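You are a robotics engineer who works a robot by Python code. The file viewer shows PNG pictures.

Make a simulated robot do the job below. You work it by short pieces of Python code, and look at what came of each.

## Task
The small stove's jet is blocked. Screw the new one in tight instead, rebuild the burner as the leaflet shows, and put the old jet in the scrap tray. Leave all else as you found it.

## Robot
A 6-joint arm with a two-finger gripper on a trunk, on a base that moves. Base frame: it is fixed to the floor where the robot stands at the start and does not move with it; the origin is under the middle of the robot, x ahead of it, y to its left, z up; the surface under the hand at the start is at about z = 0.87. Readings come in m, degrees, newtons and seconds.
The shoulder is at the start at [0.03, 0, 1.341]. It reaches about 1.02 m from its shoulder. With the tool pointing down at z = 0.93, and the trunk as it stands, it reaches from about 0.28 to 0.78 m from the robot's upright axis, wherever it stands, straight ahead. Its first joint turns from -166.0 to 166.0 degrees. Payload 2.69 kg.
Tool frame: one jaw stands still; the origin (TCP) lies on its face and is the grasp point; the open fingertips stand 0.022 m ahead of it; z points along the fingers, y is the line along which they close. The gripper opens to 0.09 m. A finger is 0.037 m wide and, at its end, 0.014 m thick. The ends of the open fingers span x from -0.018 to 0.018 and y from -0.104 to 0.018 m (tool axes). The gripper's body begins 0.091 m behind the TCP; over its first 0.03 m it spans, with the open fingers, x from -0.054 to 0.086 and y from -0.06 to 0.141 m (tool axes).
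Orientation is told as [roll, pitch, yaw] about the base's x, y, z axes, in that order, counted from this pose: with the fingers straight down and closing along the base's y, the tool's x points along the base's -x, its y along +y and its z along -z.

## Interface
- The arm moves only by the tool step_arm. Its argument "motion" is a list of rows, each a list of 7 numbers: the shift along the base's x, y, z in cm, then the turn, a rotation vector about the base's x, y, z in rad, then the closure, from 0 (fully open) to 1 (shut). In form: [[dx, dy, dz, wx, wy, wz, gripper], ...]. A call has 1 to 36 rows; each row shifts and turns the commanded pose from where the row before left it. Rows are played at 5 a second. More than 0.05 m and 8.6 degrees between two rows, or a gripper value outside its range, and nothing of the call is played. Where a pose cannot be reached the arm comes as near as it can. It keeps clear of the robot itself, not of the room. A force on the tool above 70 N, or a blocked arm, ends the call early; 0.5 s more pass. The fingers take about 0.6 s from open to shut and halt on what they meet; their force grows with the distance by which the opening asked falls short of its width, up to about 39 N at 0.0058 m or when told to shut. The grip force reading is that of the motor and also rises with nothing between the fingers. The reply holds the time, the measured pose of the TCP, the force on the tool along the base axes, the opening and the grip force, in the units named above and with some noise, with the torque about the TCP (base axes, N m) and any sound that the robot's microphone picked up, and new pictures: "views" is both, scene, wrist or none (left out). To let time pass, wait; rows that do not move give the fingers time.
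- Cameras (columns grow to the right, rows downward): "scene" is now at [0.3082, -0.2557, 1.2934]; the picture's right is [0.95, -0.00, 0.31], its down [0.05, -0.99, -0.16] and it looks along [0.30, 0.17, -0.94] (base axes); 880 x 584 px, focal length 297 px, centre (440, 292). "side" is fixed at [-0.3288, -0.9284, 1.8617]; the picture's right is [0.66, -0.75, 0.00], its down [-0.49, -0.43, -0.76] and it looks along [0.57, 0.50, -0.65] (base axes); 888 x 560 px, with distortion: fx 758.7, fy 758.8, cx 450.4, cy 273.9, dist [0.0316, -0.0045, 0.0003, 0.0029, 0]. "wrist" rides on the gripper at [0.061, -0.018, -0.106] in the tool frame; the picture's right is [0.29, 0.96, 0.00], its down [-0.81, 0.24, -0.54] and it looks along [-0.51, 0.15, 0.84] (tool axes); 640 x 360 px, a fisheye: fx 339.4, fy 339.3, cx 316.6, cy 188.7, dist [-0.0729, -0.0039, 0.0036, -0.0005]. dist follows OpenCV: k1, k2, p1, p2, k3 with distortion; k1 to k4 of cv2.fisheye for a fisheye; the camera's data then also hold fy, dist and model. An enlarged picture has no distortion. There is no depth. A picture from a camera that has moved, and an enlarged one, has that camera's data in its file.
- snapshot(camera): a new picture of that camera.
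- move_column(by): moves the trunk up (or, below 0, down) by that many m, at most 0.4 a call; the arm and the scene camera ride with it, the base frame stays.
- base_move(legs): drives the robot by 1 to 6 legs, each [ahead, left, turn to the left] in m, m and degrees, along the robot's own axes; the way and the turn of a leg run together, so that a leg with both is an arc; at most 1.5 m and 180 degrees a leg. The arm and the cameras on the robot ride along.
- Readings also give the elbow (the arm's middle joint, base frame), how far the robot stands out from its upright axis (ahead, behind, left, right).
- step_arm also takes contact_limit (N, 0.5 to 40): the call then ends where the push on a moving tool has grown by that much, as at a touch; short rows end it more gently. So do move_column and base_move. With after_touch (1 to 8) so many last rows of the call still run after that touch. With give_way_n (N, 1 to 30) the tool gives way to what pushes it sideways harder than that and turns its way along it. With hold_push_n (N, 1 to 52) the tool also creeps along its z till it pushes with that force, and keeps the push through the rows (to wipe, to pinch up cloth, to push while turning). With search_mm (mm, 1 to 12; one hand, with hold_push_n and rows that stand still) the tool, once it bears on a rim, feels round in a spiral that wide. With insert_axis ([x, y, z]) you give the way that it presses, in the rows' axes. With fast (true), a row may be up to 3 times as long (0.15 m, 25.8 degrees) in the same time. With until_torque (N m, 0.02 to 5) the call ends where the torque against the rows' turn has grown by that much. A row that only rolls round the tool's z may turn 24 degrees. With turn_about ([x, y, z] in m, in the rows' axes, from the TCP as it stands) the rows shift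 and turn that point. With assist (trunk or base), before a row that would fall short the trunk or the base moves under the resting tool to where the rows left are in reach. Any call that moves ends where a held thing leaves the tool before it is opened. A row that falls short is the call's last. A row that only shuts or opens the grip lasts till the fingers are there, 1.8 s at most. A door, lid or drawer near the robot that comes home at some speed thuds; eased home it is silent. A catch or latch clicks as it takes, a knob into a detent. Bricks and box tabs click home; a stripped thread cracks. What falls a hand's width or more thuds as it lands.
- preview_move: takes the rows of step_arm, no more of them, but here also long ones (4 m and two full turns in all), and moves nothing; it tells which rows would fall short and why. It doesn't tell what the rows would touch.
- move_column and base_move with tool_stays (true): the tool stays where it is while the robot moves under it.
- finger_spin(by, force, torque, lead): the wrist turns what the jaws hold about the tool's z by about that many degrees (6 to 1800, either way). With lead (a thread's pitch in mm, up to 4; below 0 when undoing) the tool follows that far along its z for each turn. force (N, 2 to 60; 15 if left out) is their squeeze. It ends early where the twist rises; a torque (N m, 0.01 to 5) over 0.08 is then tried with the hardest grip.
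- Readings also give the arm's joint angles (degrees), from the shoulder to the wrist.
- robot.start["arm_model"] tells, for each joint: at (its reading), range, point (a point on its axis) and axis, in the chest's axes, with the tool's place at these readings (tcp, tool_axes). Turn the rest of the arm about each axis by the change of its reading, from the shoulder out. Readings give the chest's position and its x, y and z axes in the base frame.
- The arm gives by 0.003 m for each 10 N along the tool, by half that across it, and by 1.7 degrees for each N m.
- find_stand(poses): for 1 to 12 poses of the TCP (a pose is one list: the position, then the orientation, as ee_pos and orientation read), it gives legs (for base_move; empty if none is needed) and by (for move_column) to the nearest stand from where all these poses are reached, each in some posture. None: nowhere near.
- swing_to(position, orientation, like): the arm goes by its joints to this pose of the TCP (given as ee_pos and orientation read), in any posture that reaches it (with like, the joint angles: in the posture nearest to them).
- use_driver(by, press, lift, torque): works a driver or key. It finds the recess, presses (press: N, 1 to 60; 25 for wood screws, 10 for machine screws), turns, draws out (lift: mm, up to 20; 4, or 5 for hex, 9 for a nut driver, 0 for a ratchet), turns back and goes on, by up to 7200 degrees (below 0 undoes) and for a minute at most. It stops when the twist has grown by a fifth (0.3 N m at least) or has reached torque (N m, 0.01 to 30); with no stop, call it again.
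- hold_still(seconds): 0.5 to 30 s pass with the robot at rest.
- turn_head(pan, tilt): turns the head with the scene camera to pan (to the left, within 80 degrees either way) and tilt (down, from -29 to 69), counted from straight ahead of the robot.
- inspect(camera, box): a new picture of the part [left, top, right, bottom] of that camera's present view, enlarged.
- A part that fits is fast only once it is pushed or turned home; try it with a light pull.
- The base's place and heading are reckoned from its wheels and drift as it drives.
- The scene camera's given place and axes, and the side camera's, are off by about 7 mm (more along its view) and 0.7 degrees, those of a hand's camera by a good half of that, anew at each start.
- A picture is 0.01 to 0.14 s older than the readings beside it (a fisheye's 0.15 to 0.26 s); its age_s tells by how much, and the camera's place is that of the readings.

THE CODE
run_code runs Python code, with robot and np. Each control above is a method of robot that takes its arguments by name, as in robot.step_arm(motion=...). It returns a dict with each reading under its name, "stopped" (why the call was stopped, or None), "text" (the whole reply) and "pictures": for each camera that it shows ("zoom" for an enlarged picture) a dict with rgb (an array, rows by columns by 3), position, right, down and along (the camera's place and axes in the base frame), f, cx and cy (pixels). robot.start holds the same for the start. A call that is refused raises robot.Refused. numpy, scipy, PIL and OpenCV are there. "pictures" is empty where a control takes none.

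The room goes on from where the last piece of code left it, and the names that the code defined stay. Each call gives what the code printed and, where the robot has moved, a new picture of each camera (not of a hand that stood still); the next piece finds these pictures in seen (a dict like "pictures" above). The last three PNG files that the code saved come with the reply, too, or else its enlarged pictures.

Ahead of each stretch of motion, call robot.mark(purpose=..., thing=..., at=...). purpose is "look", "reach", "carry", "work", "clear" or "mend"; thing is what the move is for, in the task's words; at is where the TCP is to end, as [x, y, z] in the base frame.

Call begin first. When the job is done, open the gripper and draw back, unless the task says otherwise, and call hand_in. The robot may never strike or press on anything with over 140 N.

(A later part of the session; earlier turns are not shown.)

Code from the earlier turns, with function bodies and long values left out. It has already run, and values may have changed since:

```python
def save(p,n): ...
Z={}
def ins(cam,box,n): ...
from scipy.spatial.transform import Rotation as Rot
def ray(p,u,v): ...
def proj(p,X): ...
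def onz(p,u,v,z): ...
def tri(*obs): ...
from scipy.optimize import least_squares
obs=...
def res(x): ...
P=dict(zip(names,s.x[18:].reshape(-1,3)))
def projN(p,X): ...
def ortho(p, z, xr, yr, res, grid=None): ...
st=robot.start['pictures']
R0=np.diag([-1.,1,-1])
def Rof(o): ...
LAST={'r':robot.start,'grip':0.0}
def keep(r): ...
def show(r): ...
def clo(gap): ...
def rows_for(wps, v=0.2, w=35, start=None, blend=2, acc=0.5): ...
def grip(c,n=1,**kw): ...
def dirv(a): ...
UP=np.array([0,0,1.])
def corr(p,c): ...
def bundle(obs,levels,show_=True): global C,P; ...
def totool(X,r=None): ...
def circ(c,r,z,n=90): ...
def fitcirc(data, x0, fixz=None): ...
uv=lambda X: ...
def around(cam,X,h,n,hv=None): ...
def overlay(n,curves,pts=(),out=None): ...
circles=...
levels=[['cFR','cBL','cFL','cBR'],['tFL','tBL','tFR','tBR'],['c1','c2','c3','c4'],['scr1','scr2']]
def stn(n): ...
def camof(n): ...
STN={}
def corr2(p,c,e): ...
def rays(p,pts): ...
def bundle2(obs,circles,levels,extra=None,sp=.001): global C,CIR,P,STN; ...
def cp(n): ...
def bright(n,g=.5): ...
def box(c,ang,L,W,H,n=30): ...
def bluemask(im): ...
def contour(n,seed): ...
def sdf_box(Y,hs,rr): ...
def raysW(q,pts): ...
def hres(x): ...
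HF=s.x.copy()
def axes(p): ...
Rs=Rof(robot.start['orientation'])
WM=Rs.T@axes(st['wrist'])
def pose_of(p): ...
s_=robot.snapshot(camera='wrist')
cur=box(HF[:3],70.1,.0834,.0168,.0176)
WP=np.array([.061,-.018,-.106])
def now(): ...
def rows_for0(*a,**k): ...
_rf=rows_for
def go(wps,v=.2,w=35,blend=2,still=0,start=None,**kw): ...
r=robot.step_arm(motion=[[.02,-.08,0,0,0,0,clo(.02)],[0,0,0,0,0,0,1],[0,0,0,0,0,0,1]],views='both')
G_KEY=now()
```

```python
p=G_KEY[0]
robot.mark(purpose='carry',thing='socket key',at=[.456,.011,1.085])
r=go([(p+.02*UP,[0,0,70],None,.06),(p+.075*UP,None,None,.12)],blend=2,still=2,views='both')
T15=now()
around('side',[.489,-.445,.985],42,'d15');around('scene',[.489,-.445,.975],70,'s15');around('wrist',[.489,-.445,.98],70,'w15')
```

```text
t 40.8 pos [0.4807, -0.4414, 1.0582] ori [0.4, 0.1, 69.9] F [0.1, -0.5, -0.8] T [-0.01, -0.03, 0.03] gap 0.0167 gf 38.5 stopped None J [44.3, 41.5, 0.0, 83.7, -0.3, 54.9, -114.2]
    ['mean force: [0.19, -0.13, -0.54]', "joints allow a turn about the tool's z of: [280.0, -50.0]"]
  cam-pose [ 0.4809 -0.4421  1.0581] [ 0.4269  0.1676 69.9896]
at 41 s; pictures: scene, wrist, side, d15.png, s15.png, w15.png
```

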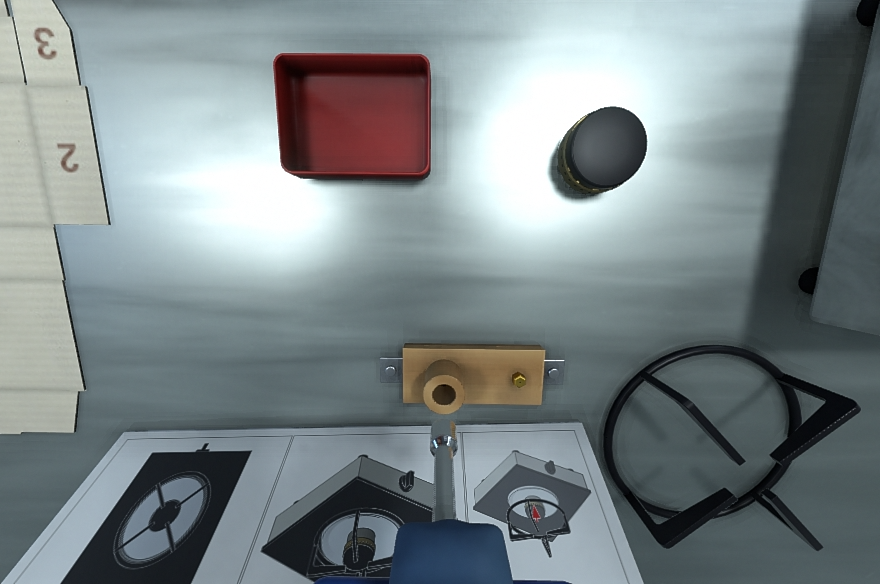

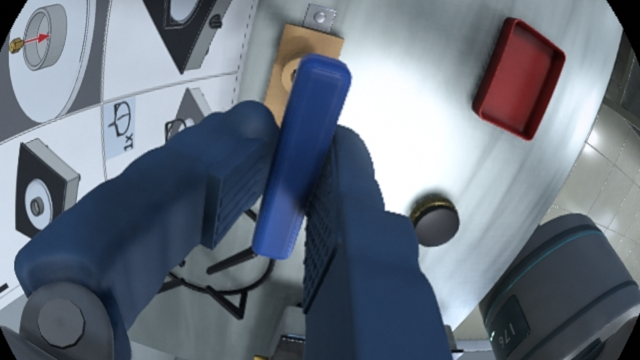

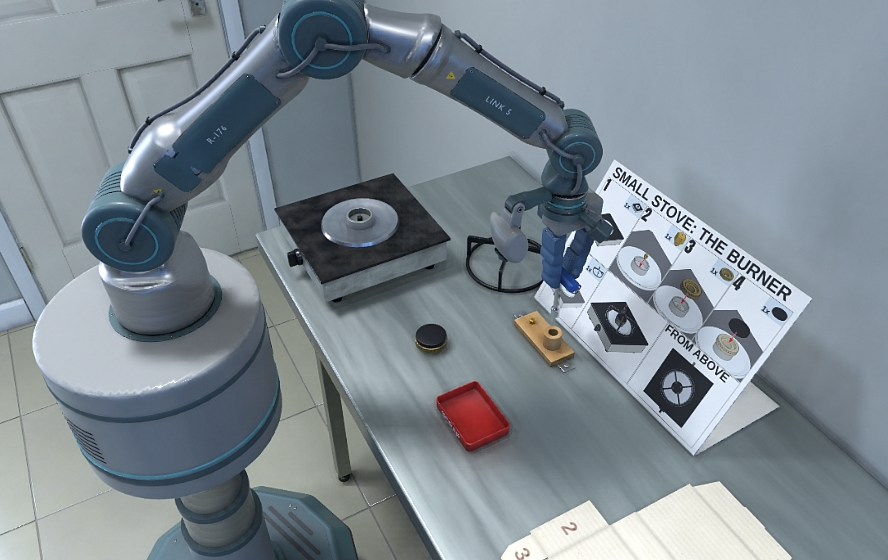

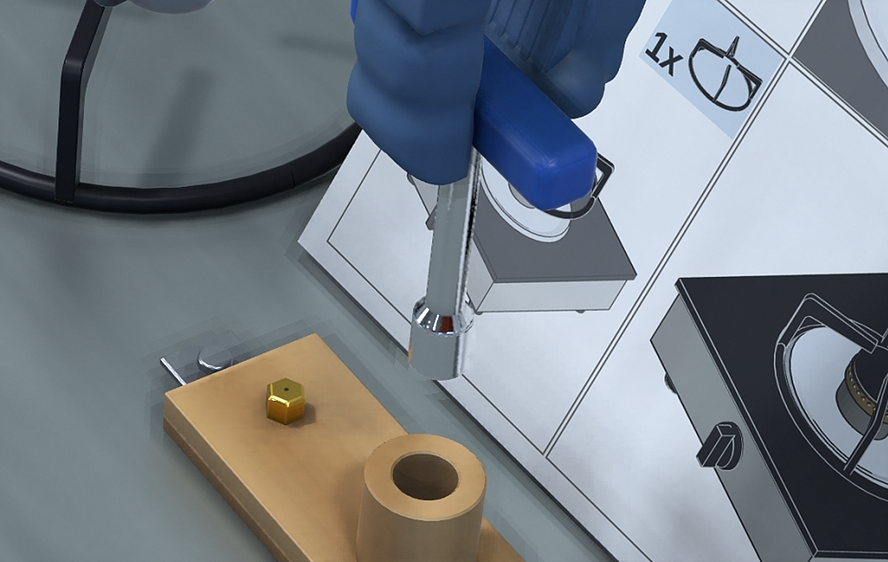

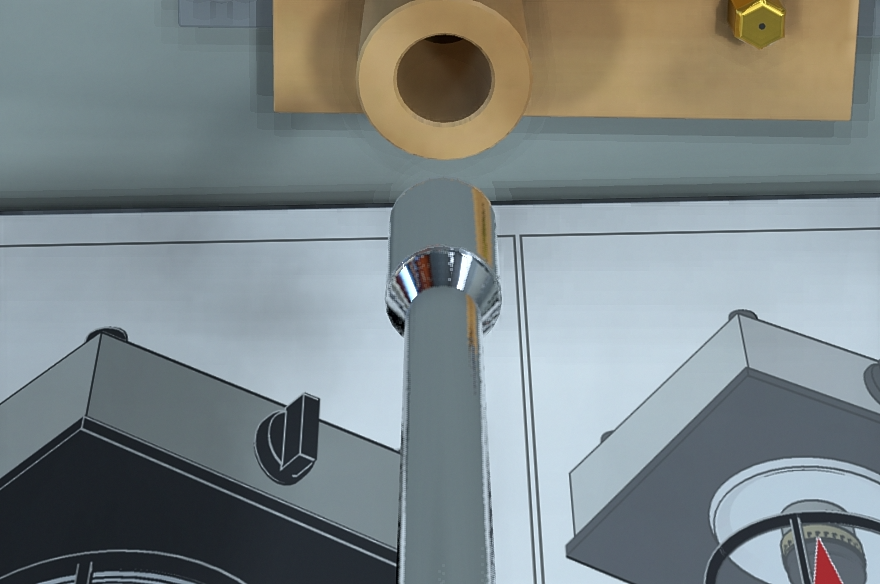

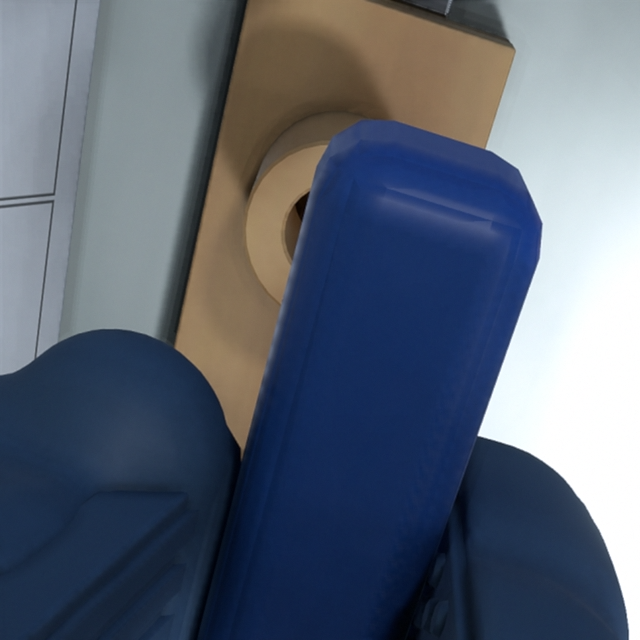

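```python
_stn=stn
def stn(n):
    k=_stn(n)
    if n[0]=='w' and k in(4,8,12):return 100+k
    return k
Z['s15f']=seen['scene'];Z['w15f']=seen['wrist']
obs['c1']+=[('s14',772,103)];obs['c2']+=[('s14',750,317),('s15',850,120)];obs['c3']+=[('s14',184,96),('w14',465,123),('w15',515,48)];obs['c4']+=[('s14',188,311),('w14',307,71),('s15',274,112)]
obs['scr1']+=[('s14',797,190)];obs['scr2']+=[('s14',136,181),('w14',398,53)];obs['jet']+=[('s14',670,239),('s15',762,26.5),('d15',286,388),('d14',293,315)]
obs['tube']=[('s15',444,79),('d15',426,476),('s14',354,322),('s6_hold',304,450),('s_hold',422,329),('w_hold',272,309)]
obs['c1']+=[('d15',165,392)];obs['c2']+=[('d15',317,334)]
bundle2(obs,circles,levels+[['ojB','ojC','ojD','ojE']],sp=.0006)
ins('scene',[420,405,468,465],'s15t');ins('side',[543,292,569,322],'d15t')
```

```text
cost 53.391499140398956 582 [('tBR', 'd4', np.float64(2.0)), ('crownbot', 's8', array([ 1.8, -0.6, -2.3,  0.3, -0.9])), ('capbot', 's8', array([ 1.8,  0.5, -2.1, -0.2, -2. ]))]
[[-0.0031 -0.005  -0.0016  0.003  -0.0016 -0.0145]
 [-0.0007 -0.0017 -0.     -0.004  -0.0007 -0.001 ]
 [-0.0001 -0.0001  0.0023 -0.0002 -0.0019  0.0016]
 [-0.0022 -0.0033 -0.0012  0.0052 -0.0039 -0.0133]
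 [-0.0023 -0.0051 -0.0006  0.0028 -0.001  -0.0171]]
stn 0 [ 0.      0.     -0.0001 -0.0013 -0.0002  0.0007]
stn 4 [-0.0004 -0.0002  0.0001 -0.0013  0.0008 -0.0003]
stn 5 [-0.      0.      0.      0.      0.     -0.0001]
stn 6 [-0.0002 -0.      0.0005  0.0002  0.0006 -0.0008]
stn 8 [-0.0001  0.0002 -0.0003  0.0001  0.0002 -0.0002]
stn 10 [-0.     -0.     -0.0001  0.0001  0.0008  0.0031]
stn 12 [-0.0001 -0.0001 -0.0002 -0.0004  0.0007  0.    ]
stn 14 [-0.0003 -0.0001  0.     -0.0001  0.0004 -0.    ]
stn 15 [-0.0002 -0.0001 -0.0001  0.      0.0007 -0.0008]
stn 104 [ 0.0004 -0.0008  0.0003 -0.0001 -0.0025  0.    ]
stn 108 [ 0.0005  0.0005 -0.0001  0.0027 -0.0003  0.0009]
stn 112 [ 0.0006  0.0004  0.      0.0012 -0.0015 -0.0002]
cFR [ 0.2852 -0.0748  0.9489]
cBL [0.625  0.0786 0.949 ]
cFL [0.373  0.1692 0.949 ]
jet [ 0.5108 -0.386   0.8937]
c1 [ 0.495  -0.3573  0.8848]
c2 [ 0.5415 -0.3738  0.8848]
c3 [ 0.4548 -0.4694  0.8848]
c4 [ 0.5011 -0.4861  0.8849]
tube [ 0.4895 -0.445   0.9161]
scr1 [ 0.5224 -0.3541  0.8767]
scr2 [ 0.4736 -0.4891  0.8769]
tFR [ 0.4371 -0.0062  1.0048]
tBL [0.4737 0.0109 1.0051]
tFL [0.4472 0.0205 1.005 ]
tBR [ 0.4639 -0.0163  1.0046]
tab [0.3515 0.2233 0.8678]
cBR [ 0.5373 -0.1639  0.9489]
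oj [0.4552 0.0025 0.9648]
ojB [0.4606 0.0006 0.9636]
ojC [0.4595 0.0062 0.9636]
ojD [0.4542 0.0081 0.9635]
ojE [0.4499 0.0045 0.9636]
ojbE [0.4498 0.0044 0.9567]
crownbot [0.4556 0.0024 0.0286 0.9701]
capbot [0.4559 0.0024 0.0271 0.9811]
captop [0.4553 0.0023 0.0271 0.9895]
at 41 s; pictures: s15t.png, d15t.png
```

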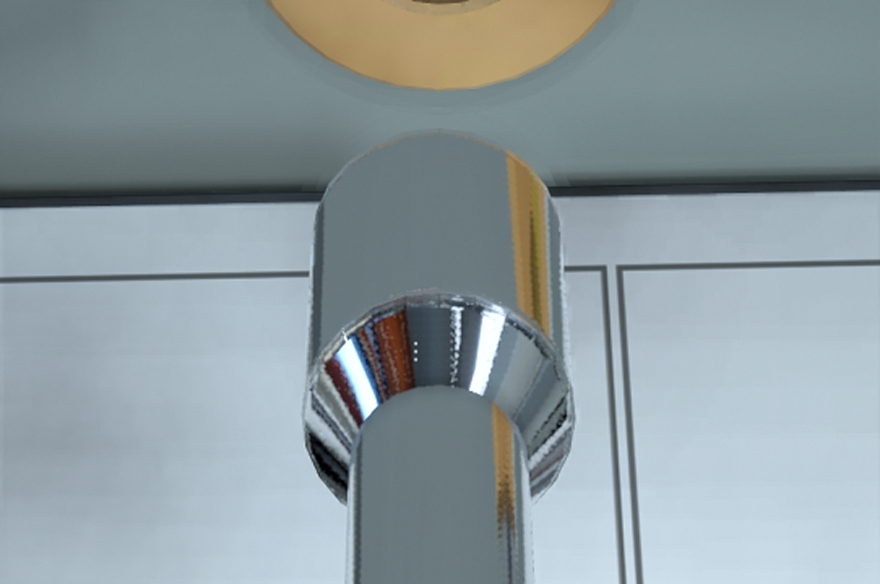

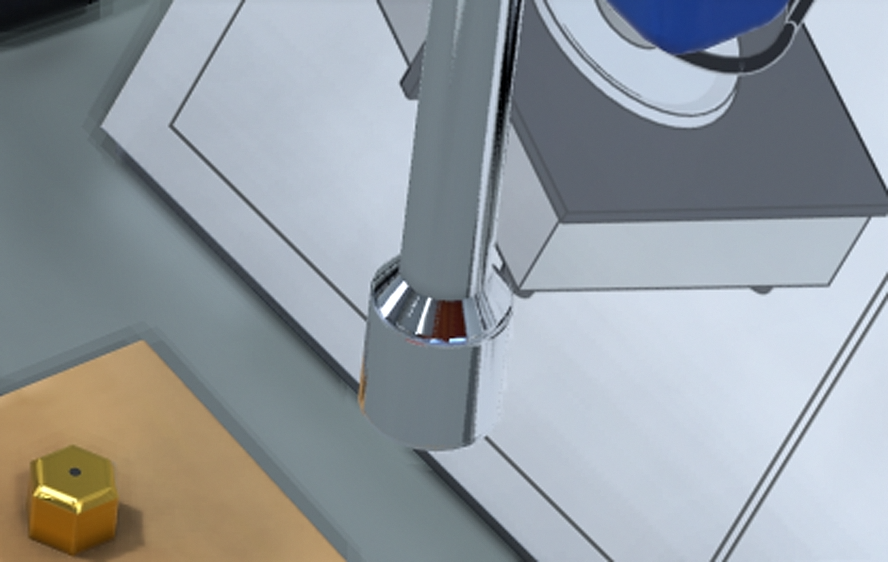

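```python
print('jet resid in d15t',proj(cp('d15t'),P['jet']))
def fitkey(bot,top,shaft,x0):
    # x: tip(3), lean(2), socket r, socket len, shaft r
    def res(x):
        a=np.array([x[3],x[4],1.]);a/=np.linalg.norm(a);out=[]
        for data,h in((bot,0),(top,x[6])):
            c=x[:3]+a*h
            for n,pts in data:
                q=cp(n);o=q['position'];D=raysW(q,pts);Y=o+D*(((c-o)@a)/(D@a))[:,None]
                out+=list((np.linalg.norm(Y-c,axis=1)-x[5])*1000)
        for n,pts,k in shaft:
            q=cp(n);o=q['position'];D=raysW(q,pts);N=np.cross(D,a);N/=np.linalg.norm(N,axis=1)[:,None]
            out+=list((np.abs(N@(x[:3]-o))-x[k])*1000)
        return out
    s=least_squares(res,x0,x_scale=.001);return s.x,np.round(s.fun,2)
x,e=fitkey([('s15t',[(440,129),(380,144),(335,180),(505,150),(548,190)]),('d15t',[(432,450),(390,440),(366,418),(470,444)])],
 [('s15t',[(440,290),(375,308),(325,352),(505,308),(553,352),(305,440),(575,435),(325,482),(555,478)]),('d15t',[(440,347),(395,334),(485,340),(372,300),(385,265)])],
 [('s15t',[(348,500),(346,580),(533,500),(535,580)],7),('s15',[(400,570),(495,570)],7),('d15t',[(432,10),(402,250),(524,10),(497,240)],7),('s15t',[(312,260),(566,250)],5),('d15t',[(362,360)],5)],
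 [.489,-.445,.958,0,0,.0075,.016,.0045])
print(x,e)
R15=Rof(T15[1]);T15p=T15[0]+STN[15][:3]
TIP=R15.T@(x[:3]-T15p);a=np.array([x[3],x[4],1.]);AX=R15.T@(-a/np.linalg.norm(a));print('tip in tool',TIP,'axis',AX,'at handle',TIP-AX*(TIP[2]-.005))
```

```text
jet resid in d15t [ 75.5414 471.3079]
[ 0.4888 -0.445   0.9591 -0.0065  0.0032  0.0077  0.0156  0.0049] [-0.06 -0.17 -0.09 -0.22 -0.05  0.02  0.29  0.18 -0.1  -0.11 -0.28 -0.24 -0.25 -0.29  0.1   0.06  0.12 -0.01  0.18  0.5  -0.02  0.1  -0.04  0.13  0.09  0.12
 -0.   -0.22 -0.06 -0.12  0.14 -0.09  0.01  0.    0.14  0.23]
tip in tool [-0.0004 -0.0093  0.0988] axis [-0.0022 -0.0146  0.9999] at handle [-0.0002 -0.0079  0.005 ]
at 41 s; pictures: none, as the robot has not moved
```

```python
TIP=np.array([-.0003,-.0093,.0988])
def tcp_for(tip,ori): return np.array(tip,float)-Rof(ori)@TIP
def tipnow():
    p,o=now();return p+Rof(o)@TIP
OJ=P['oj'].copy();o1=[.4,0,10]
tg=tcp_for(OJ+.018*UP,o1)
robot.mark(purpose='carry',thing='socket key, to the old jet',at=tg.tolist())
p=T15[0]
r=go([([.475,-.33,1.10],[.4,0,55],None),(tg+[0,-.03,.018],o1,None),(tg,None,None,.1)],v=.22,blend=3,still=2,views='both')
print(tipnow()-OJ)
def hexpts(c,r,ang,z): return [np.array([c[0]+r*np.cos(np.radians(ang+60*k)),c[1]+r*np.sin(np.radians(ang+60*k)),z]) for k in range(6)]
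t=tipnow()
around('scene',OJ+.008*UP,45,'s16');overlay('s16',[circ(t,.0077,t[2],40)],hexpts(OJ,.00575,40,.9636))
around('side',OJ+.012*UP,20,'d16');overlay('d16',[circ(t,.0077,t[2],40)],hexpts(OJ,.00575,40,.9636))
```

```text
t 44.9 pos [0.453, 0.0112, 1.0833] ori [0.2, 0.0, 10.2] F [0.4, 0.0, -0.7] T [0.05, -0.01, 0.01] gap 0.0167 gf 38.8 stopped None J [-1.3, 15.8, 0.0, 124.2, 0.3, 39.9, -9.1]
    ['mean force: [0.18, 0.01, -0.91]', "joints allow a turn about the tool's z of: [180.0, -160.0]"]
  cam-pose [0.4519 0.0089 1.0833] [ 0.1753 -0.0307 10.1045]
[-0.0014 -0.0024  0.0197]
at 45 s; pictures: scene, wrist, side, s16.png, d16.png
```

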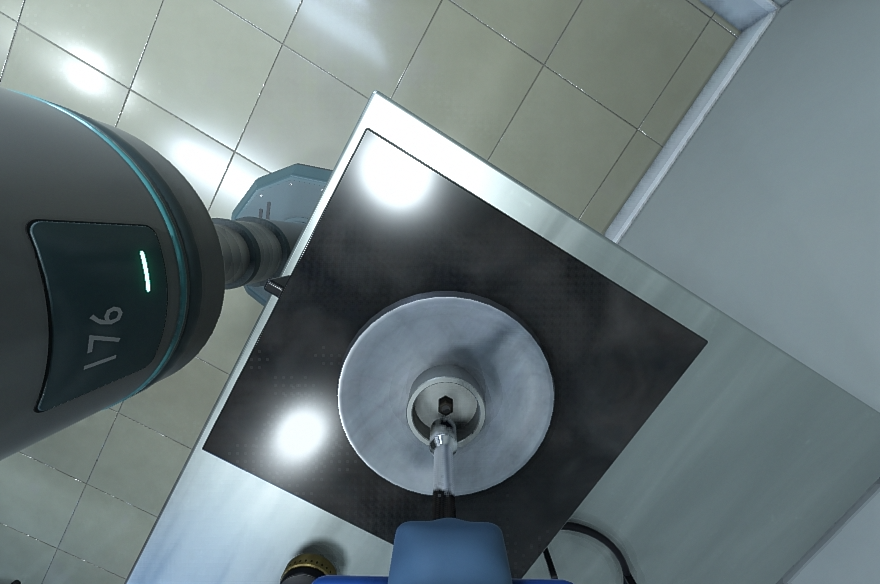

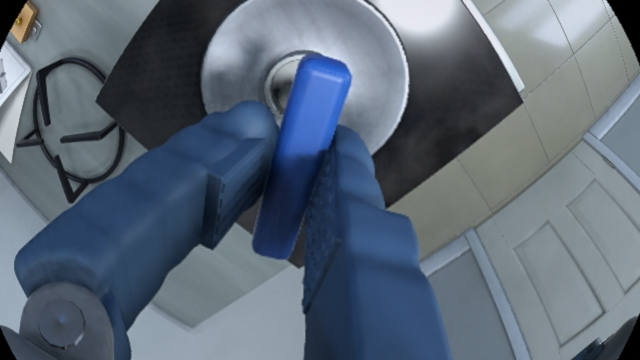

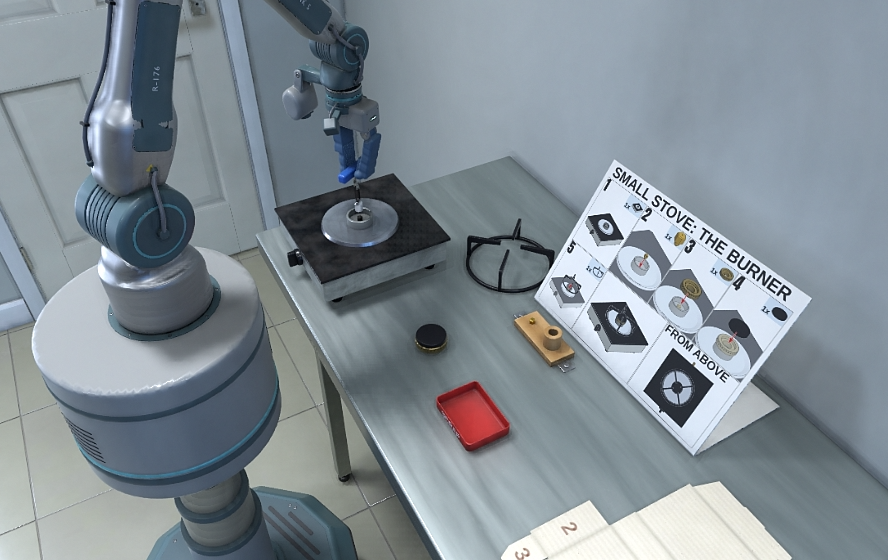

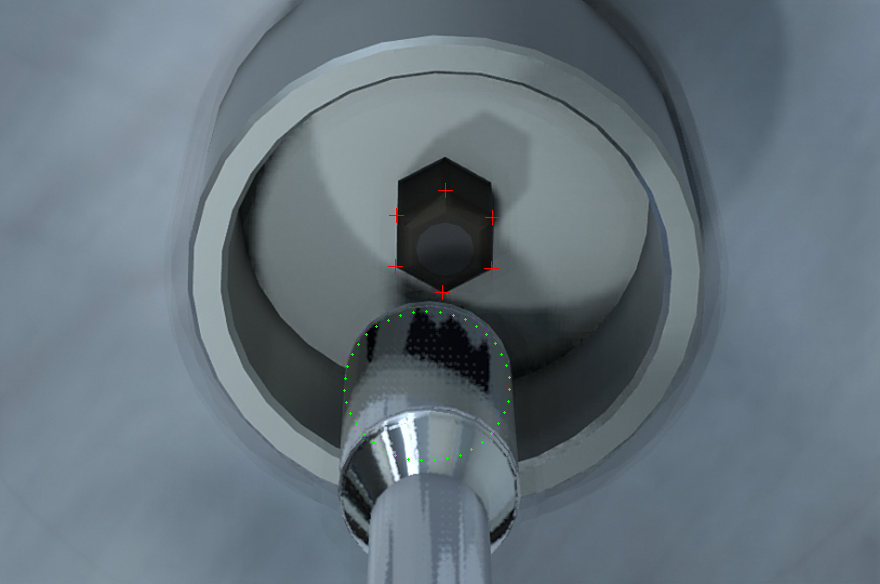

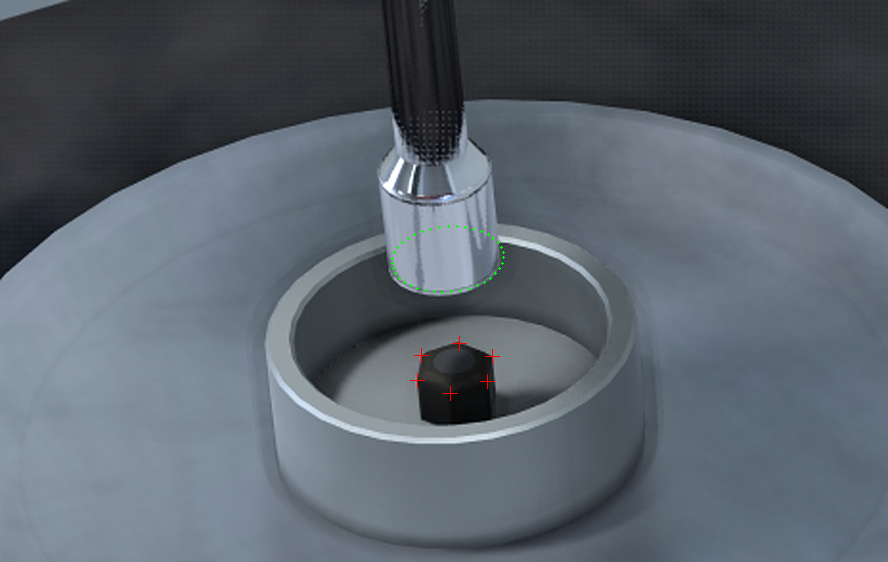

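```python
T16=now()
x,e=fitkey([('s16',[(428,302),(390,310),(360,335),(470,312),(498,337)]),('d16',[(440,295),(410,290),(393,277),(470,290),(495,274)])],
 [('s16',[(430,408),(385,420),(350,452),(478,422),(510,455),(338,495),(520,500)]),('d16',[(435,204),(400,198),(470,197),(378,175),(492,165)])],
 [('s16',[(368,580),(492,580)],7),('d16',[(382,10),(457,10),(391,100),(464,100)],7),('s16',[(343,380),(513,380)],5),('d16',[(385,235),(497,225)],5)],
 [*t,0,0,.0075,.016,.0045])
print(x,e)
R16=Rof(T16[1]);tp=R16.T@(x[:3]-T16[0]);a=np.array([x[3],x[4],1.]);print('tip in tool',tp,'axis',R16.T@(-a/np.linalg.norm(a)))
print('jet here',tri((cp('s16'),445,249),(cp('d16'),454,360)),OJ)
```

```text
[ 0.4538  0.0005  0.9838 -0.0037  0.0012  0.0078  0.0155  0.005 ] [-0.08 -0.06 -0.13 -0.01 -0.02  0.02  0.12  0.04 -0.   -0.04 -0.03 -0.23 -0.22 -0.05 -0.03 -0.05  0.15  0.01 -0.06  0.29  0.22 -0.07 -0.16  0.11  0.1   0.03
  0.16 -0.23  0.11  0.16  0.13 -0.19]
tip in tool [-0.0004 -0.0088  0.0995] axis [-0.0029 -0.0049  1.    ]
jet here (array([0.4553, 0.0025, 0.9649]), [0.0, 0.0]) [0.4552 0.0025 0.9648]
at 45 s; pictures: none, as the robot has not moved
```

```python
TIP=np.array([-.0004,-.0089,.0994]);o1=[.2,0,10]
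tg=tcp_for(OJ+.005*UP,o1)
robot.mark(purpose='reach',thing='old jet',at=tg.tolist())
r=go([(tg,o1,None)],v=.03,blend=1,still=1);print(tipnow()-OJ)
```

```text
t 46.0 pos [0.4551, 0.0138, 1.0701] ori [0.2, -0.1, 10.2] F [-0.3, 0.6, -1.1] T [0.04, -0.02, -0.01] gap 0.0167 gf 38.6 stopped None J [-1.7, 17.6, 0.0, 124.4, 0.3, 37.8, -8.7]
    ["joints allow a turn about the tool's z of: [180.0, -160.0]"]
  cam-pose [0.4558 0.0113 1.0696] [ 0.1823 -0.0666 10.1402]
[0.0026 0.0005 0.0054]
at 46 s; pictures: scene, wrist, side
```

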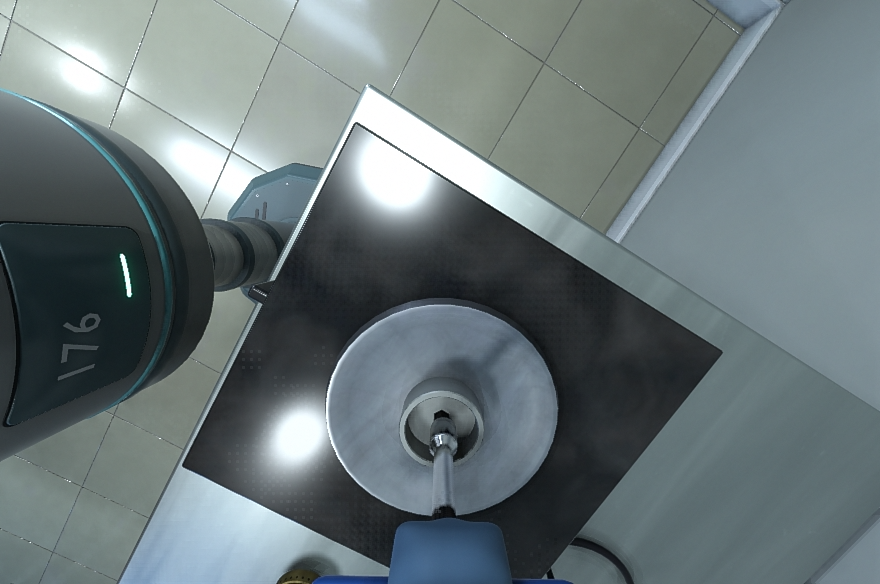

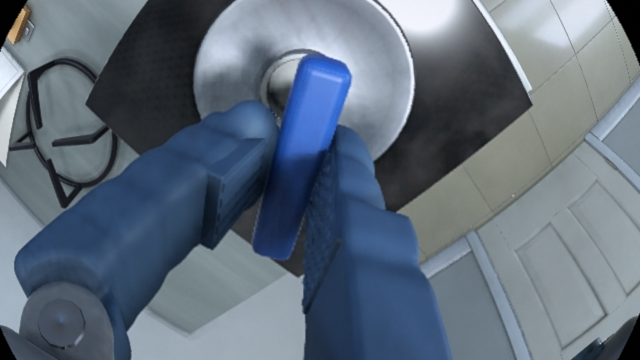

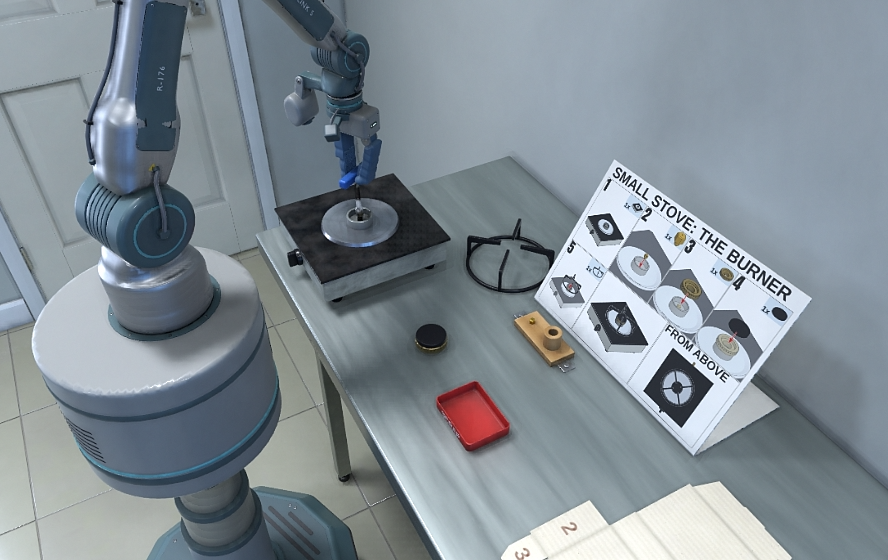

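```python
print(r['chest position'],r['chest axes'])
r=keep(robot.hold_still(seconds=1.0));show(r);print(r['chest position'],r['chest axes']);t=tipnow();print(t-OJ)
around('scene',OJ+.004*UP,45,'s17');overlay('s17',[circ(t,.0077,t[2],40)],hexpts(OJ,.00575,40,.9567))
```

```text
[0.0025, -0.0001, 1.2051] [[1.0, 0.0, -0.0025], [0.0, 1.0, -0.0001], [0.0025, 0.0001, 1.0]]
t 47.0 pos [0.4551, 0.0136, 1.0697] ori [0.2, 0.0, 10.2] F [0.1, 0.5, -0.8] T [0.04, 0.02, 0.03] gap 0.0167 gf 39.2 stopped None J [-1.6, 17.7, 0.0, 124.4, 0.3, 37.7, -8.7]
    ['mean force: [-0.27, -0.04, -1.11]']
[0.0025, -0.0001, 1.2051] [[1.0, 0.0, -0.0025], [0.0, 1.0, -0.0001], [0.0025, 0.0001, 1.0]]
[0.0027 0.0002 0.0051]
at 47 s; pictures: scene, wrist, side, s17.png
```

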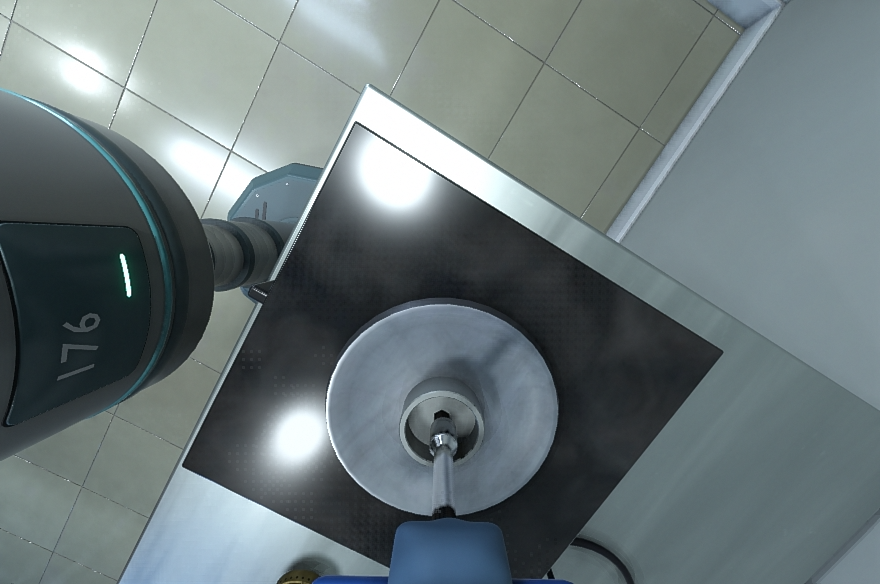

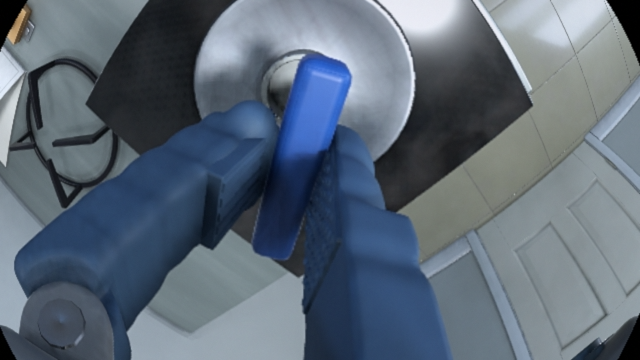

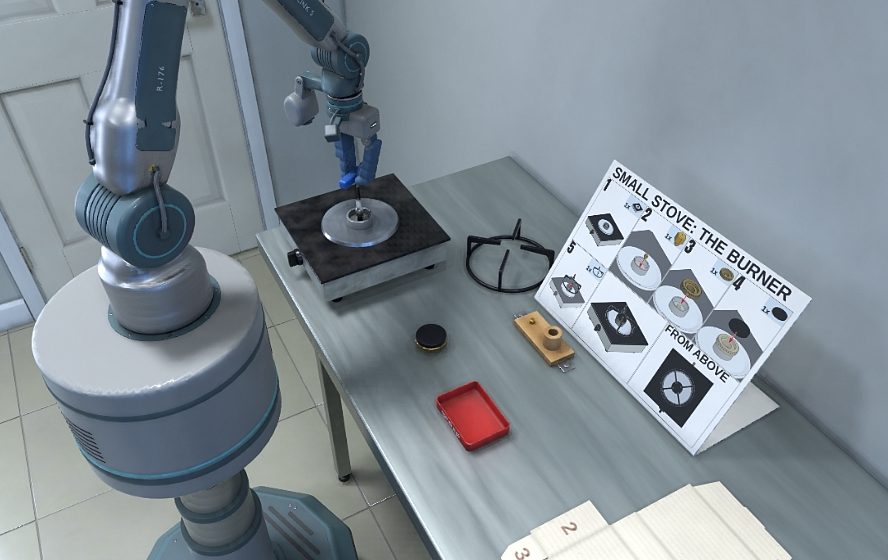

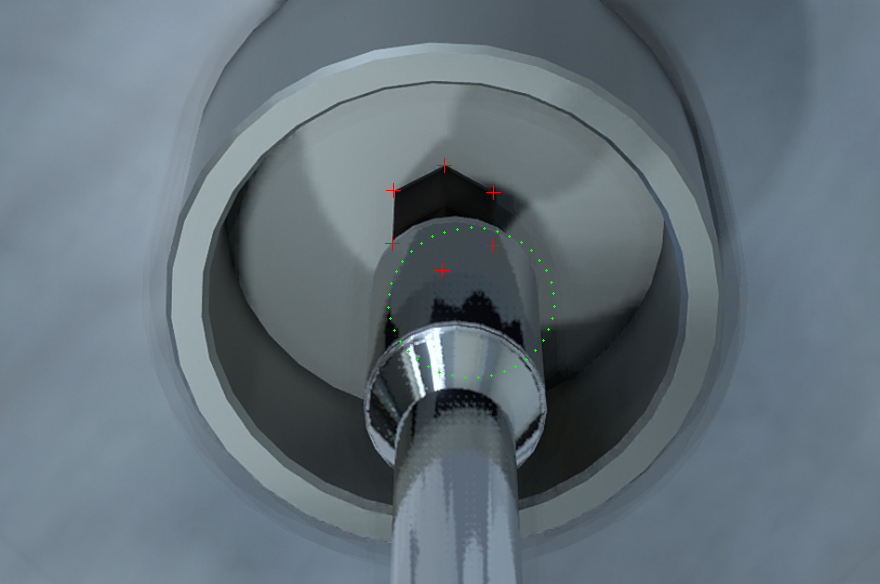

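```python
pairs=[('s4','w4'),('s5','w5'),('s6','w6'),('s8','w8'),('s9','w9'),('s10j','w10j'),('s12','w12'),('s13','w13'),('s14','w14'),('s15','w15')]
L=[];Ms=[]
for a,b in pairs:
    p,o=pose_of(Z[b]);R=Rof(o);L.append(R.T@(Z[a]['position']-p));Ms.append(R.T@axes(Z[a]));print(a,L[-1],np.degrees(Rot.from_matrix(Ms[-1]@Ms[0].T).as_rotvec()))
SP=np.mean(L,0);SM=Rot.from_matrix(np.array(Ms)).mean().as_matrix();print(SP,SM.T)
def pose_s(p):
    R=axes(p)@SM.T;return p['position']-R@SP,Rot.from_matrix(R@R0.T).as_euler('xyz',degrees=True)
def now(): return pose_s(robot.snapshot(camera='scene')['pictures']['scene'])
p,o=pose_s(Z['s16']);TIP=Rof(o).T@(x[:3]-p);print('TIP',TIP)
t=tipnow();print(now(),t-OJ);overlay('s17',[circ(t,.0077,t[2],40)],hexpts(OJ,.00575,40,.9567))
```

```text
s4 [ 0.0006  0.0984 -0.0645] [0. 0. 0.]
s5 [-0.0002  0.0991 -0.0632] [-0.0396  0.1777  0.0215]
s6 [-0.0005  0.0998 -0.0628] [0.0222 0.1773 0.0876]
s8 [-0.0002  0.0986 -0.0637] [-0.0304  0.1393 -0.0592]
s9 [ 0.0007  0.0975 -0.0625] [ 0.0468  0.1765 -0.09  ]
s10j [-0.0004  0.099  -0.0628] [0.0051 0.1797 0.0353]
s12 [-0.0017  0.0979 -0.0626] [0.0851 0.0349 0.0469]
s13 [-0.0007  0.0987 -0.0624] [ 0.0295  0.0848 -0.0178]
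s14 [-0.0006  0.098  -0.0622] [-0.0036  0.1666  0.0424]
s15 [-0.0005  0.0984 -0.0631] [0.0681 0.085  0.0032]
[-0.0004  0.0986 -0.063 ] [[-1.      0.0007  0.001 ]
 [-0.0009 -0.9847 -0.1742]
 [ 0.0008 -0.1742  0.9847]]
TIP [ 0.0001 -0.009   0.0996]
(array([0.4547, 0.0115, 1.0686]), array([ 0.1093, -0.0164, 10.1383])) [0.001  0.0004 0.0043]
at 47 s; pictures: s17.png
```

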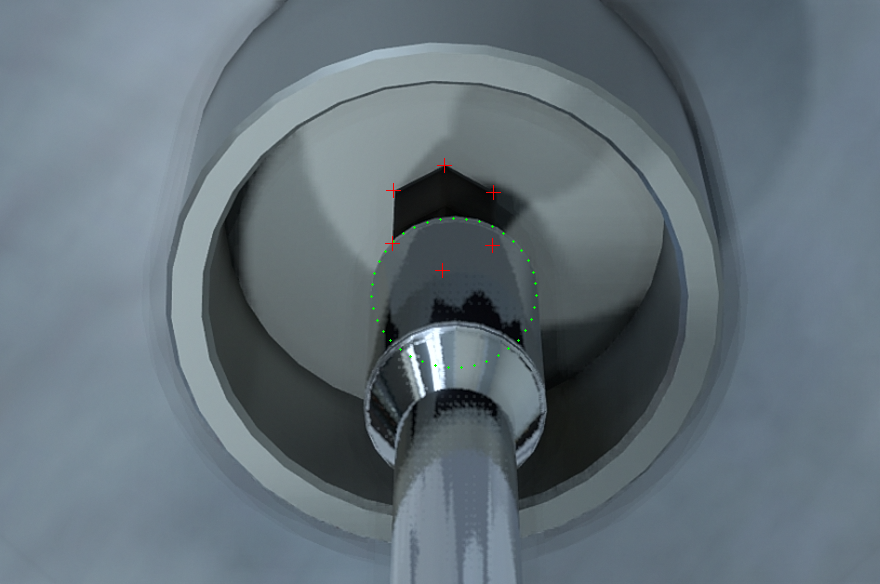

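```python
robot.mark(purpose='work',thing='old jet',at=tcp_for(OJ-.006*UP,o1).tolist())
r=keep(robot.use_driver(by=-720,press=10,lift=9));print(r['text']);t=tipnow();print(now(),t-OJ)
around('scene',OJ+.004*UP,50,'s18');overlay('s18',[circ(t,.0077,t[2],40)],hexpts(OJ,.00575,40,.9567))
around('side',OJ+.012*UP,20,'d18')
```

```text
t: 65.7
ee_pos: [0.4479, 0.0089, 1.0576]
orientation: [0.4, -0.2, 66.5]
wrist_force: [0.8, 0.4, -0.4]
wrist_torque: [-0.04, 0.0, 0.03]
finger_gap: 0.0167
finger_force: 38.9
joint angles: [-0.9, 18.5, 0.0, 125.9, 0.5, 35.8, -66.0]
elbow: [0.196, 0.0028, 1.5754]
trunk travel left (down, up): [-0.275, 0.265]
robot x, y, heading: [-0.0046, 0.0014, 0.0]
stands out: [0.513, 0.27, 0.27, 0.27]
chest position: [0.0024, -0.0002, 1.2051]
chest axes: [[1.0, 0.0001, -0.0024], [-0.0001, 1.0, 0.0], [0.0024, 0.0, 1.0]]
head pan, tilt: [0.1, 10.1]
turned: -50.0
stopped: the bit has left its recess
(array([0.4487, 0.0066, 1.0562]), array([ 0.3544, -0.1534, 66.4497])) [ 0.0013  0.0009 -0.0082]
at 66 s; pictures: scene, wrist, side, s18.png, d18.png
```

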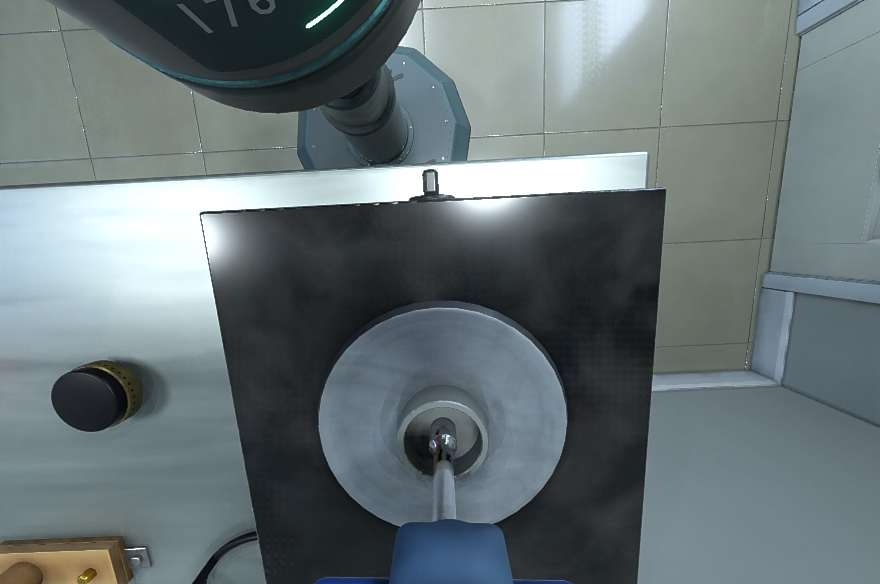

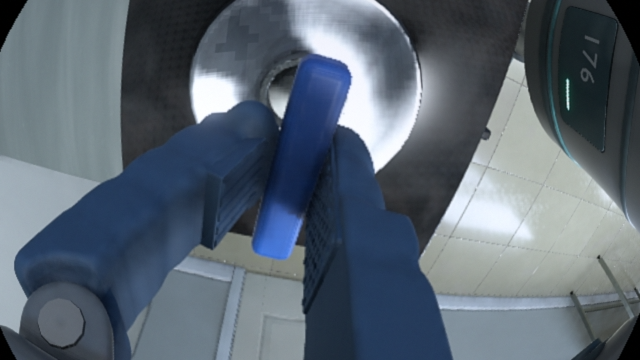

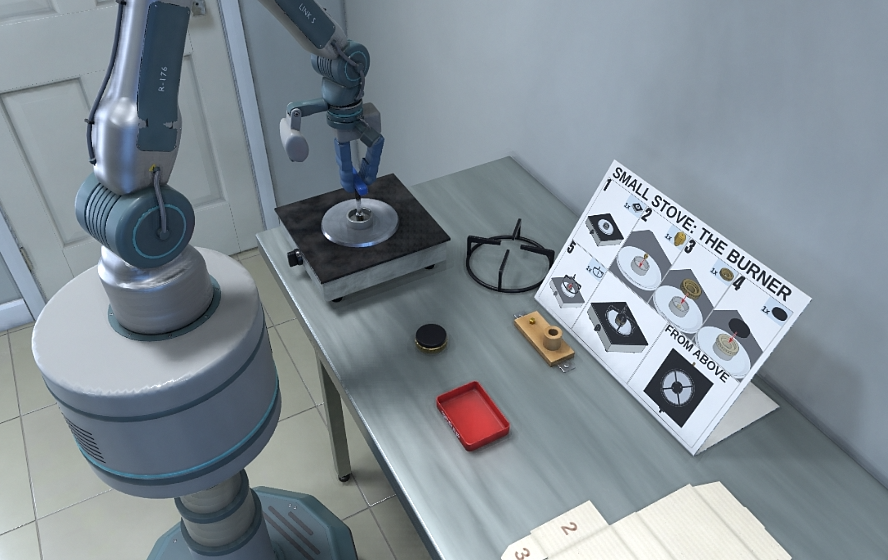

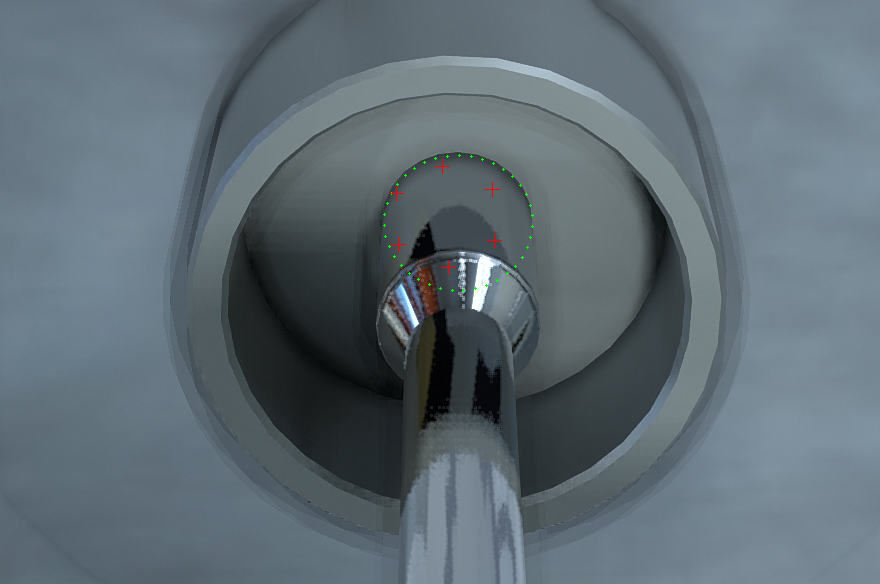

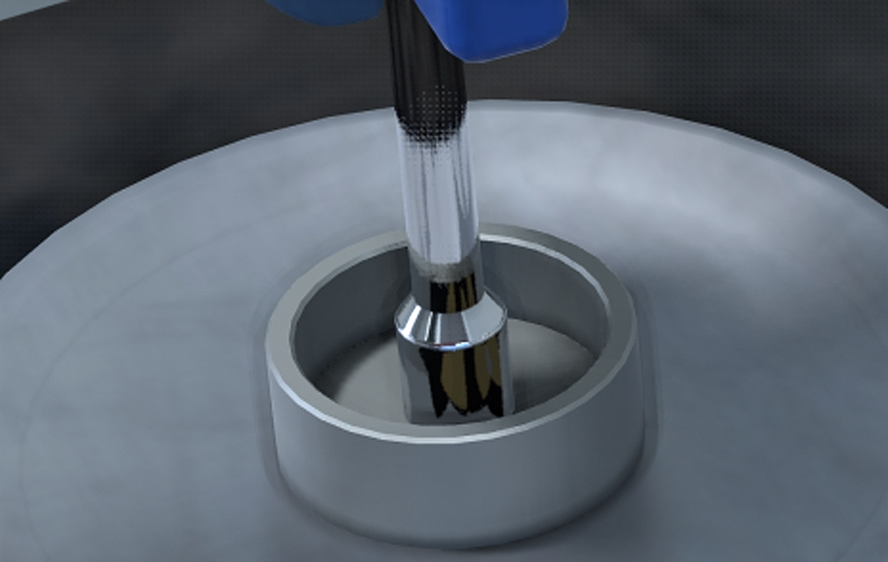

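```python
def twist_rows(deg,step,shift=(0,0,0),g=1):
    n=int(np.ceil(abs(deg)/step));return [[*(np.array(shift)*100/n),0,0,np.radians(deg/n),g] for _ in range(n)]
def about():
    p,o=now();return (Rof(o)@TIP).tolist()
robot.mark(purpose='work',thing='old jet',at=tcp_for(OJ-.007*UP,[0,0,160]).tolist())
rows=twist_rows(16,4,(-.001,-.0007,.0004))+twist_rows(77.5,8)
r=keep(robot.step_arm(motion=rows,turn_about=about(),until_torque=1.5,views='both'));show(r);t=tipnow();print(now(),t-OJ)
around('scene',OJ+.004*UP,50,'s19');overlay('s19',[circ(t,.0077,t[2],40)],hexpts(OJ,.00575,40,.9567))
```

```text
t 68.8 pos [0.4504, -0.0053, 1.0571] ori [0.5, -0.7, 160.0] F [-1.7, -1.1, -1.0] T [-0.11, 0.17, 0.0] gap 0.0167 gf 38.8 stopped None J [0.4, 19.0, 0.0, 124.9, -0.5, 36.7, -160.0]
    ["joints allow a turn about the tool's z of: [330.0, -10.0]"]
(array([ 0.4524, -0.0034,  1.0567]), array([  0.4749,  -0.6642, 159.9306])) [-0.001   0.0022 -0.0077]
at 69 s; pictures: scene, wrist, side, s19.png
```

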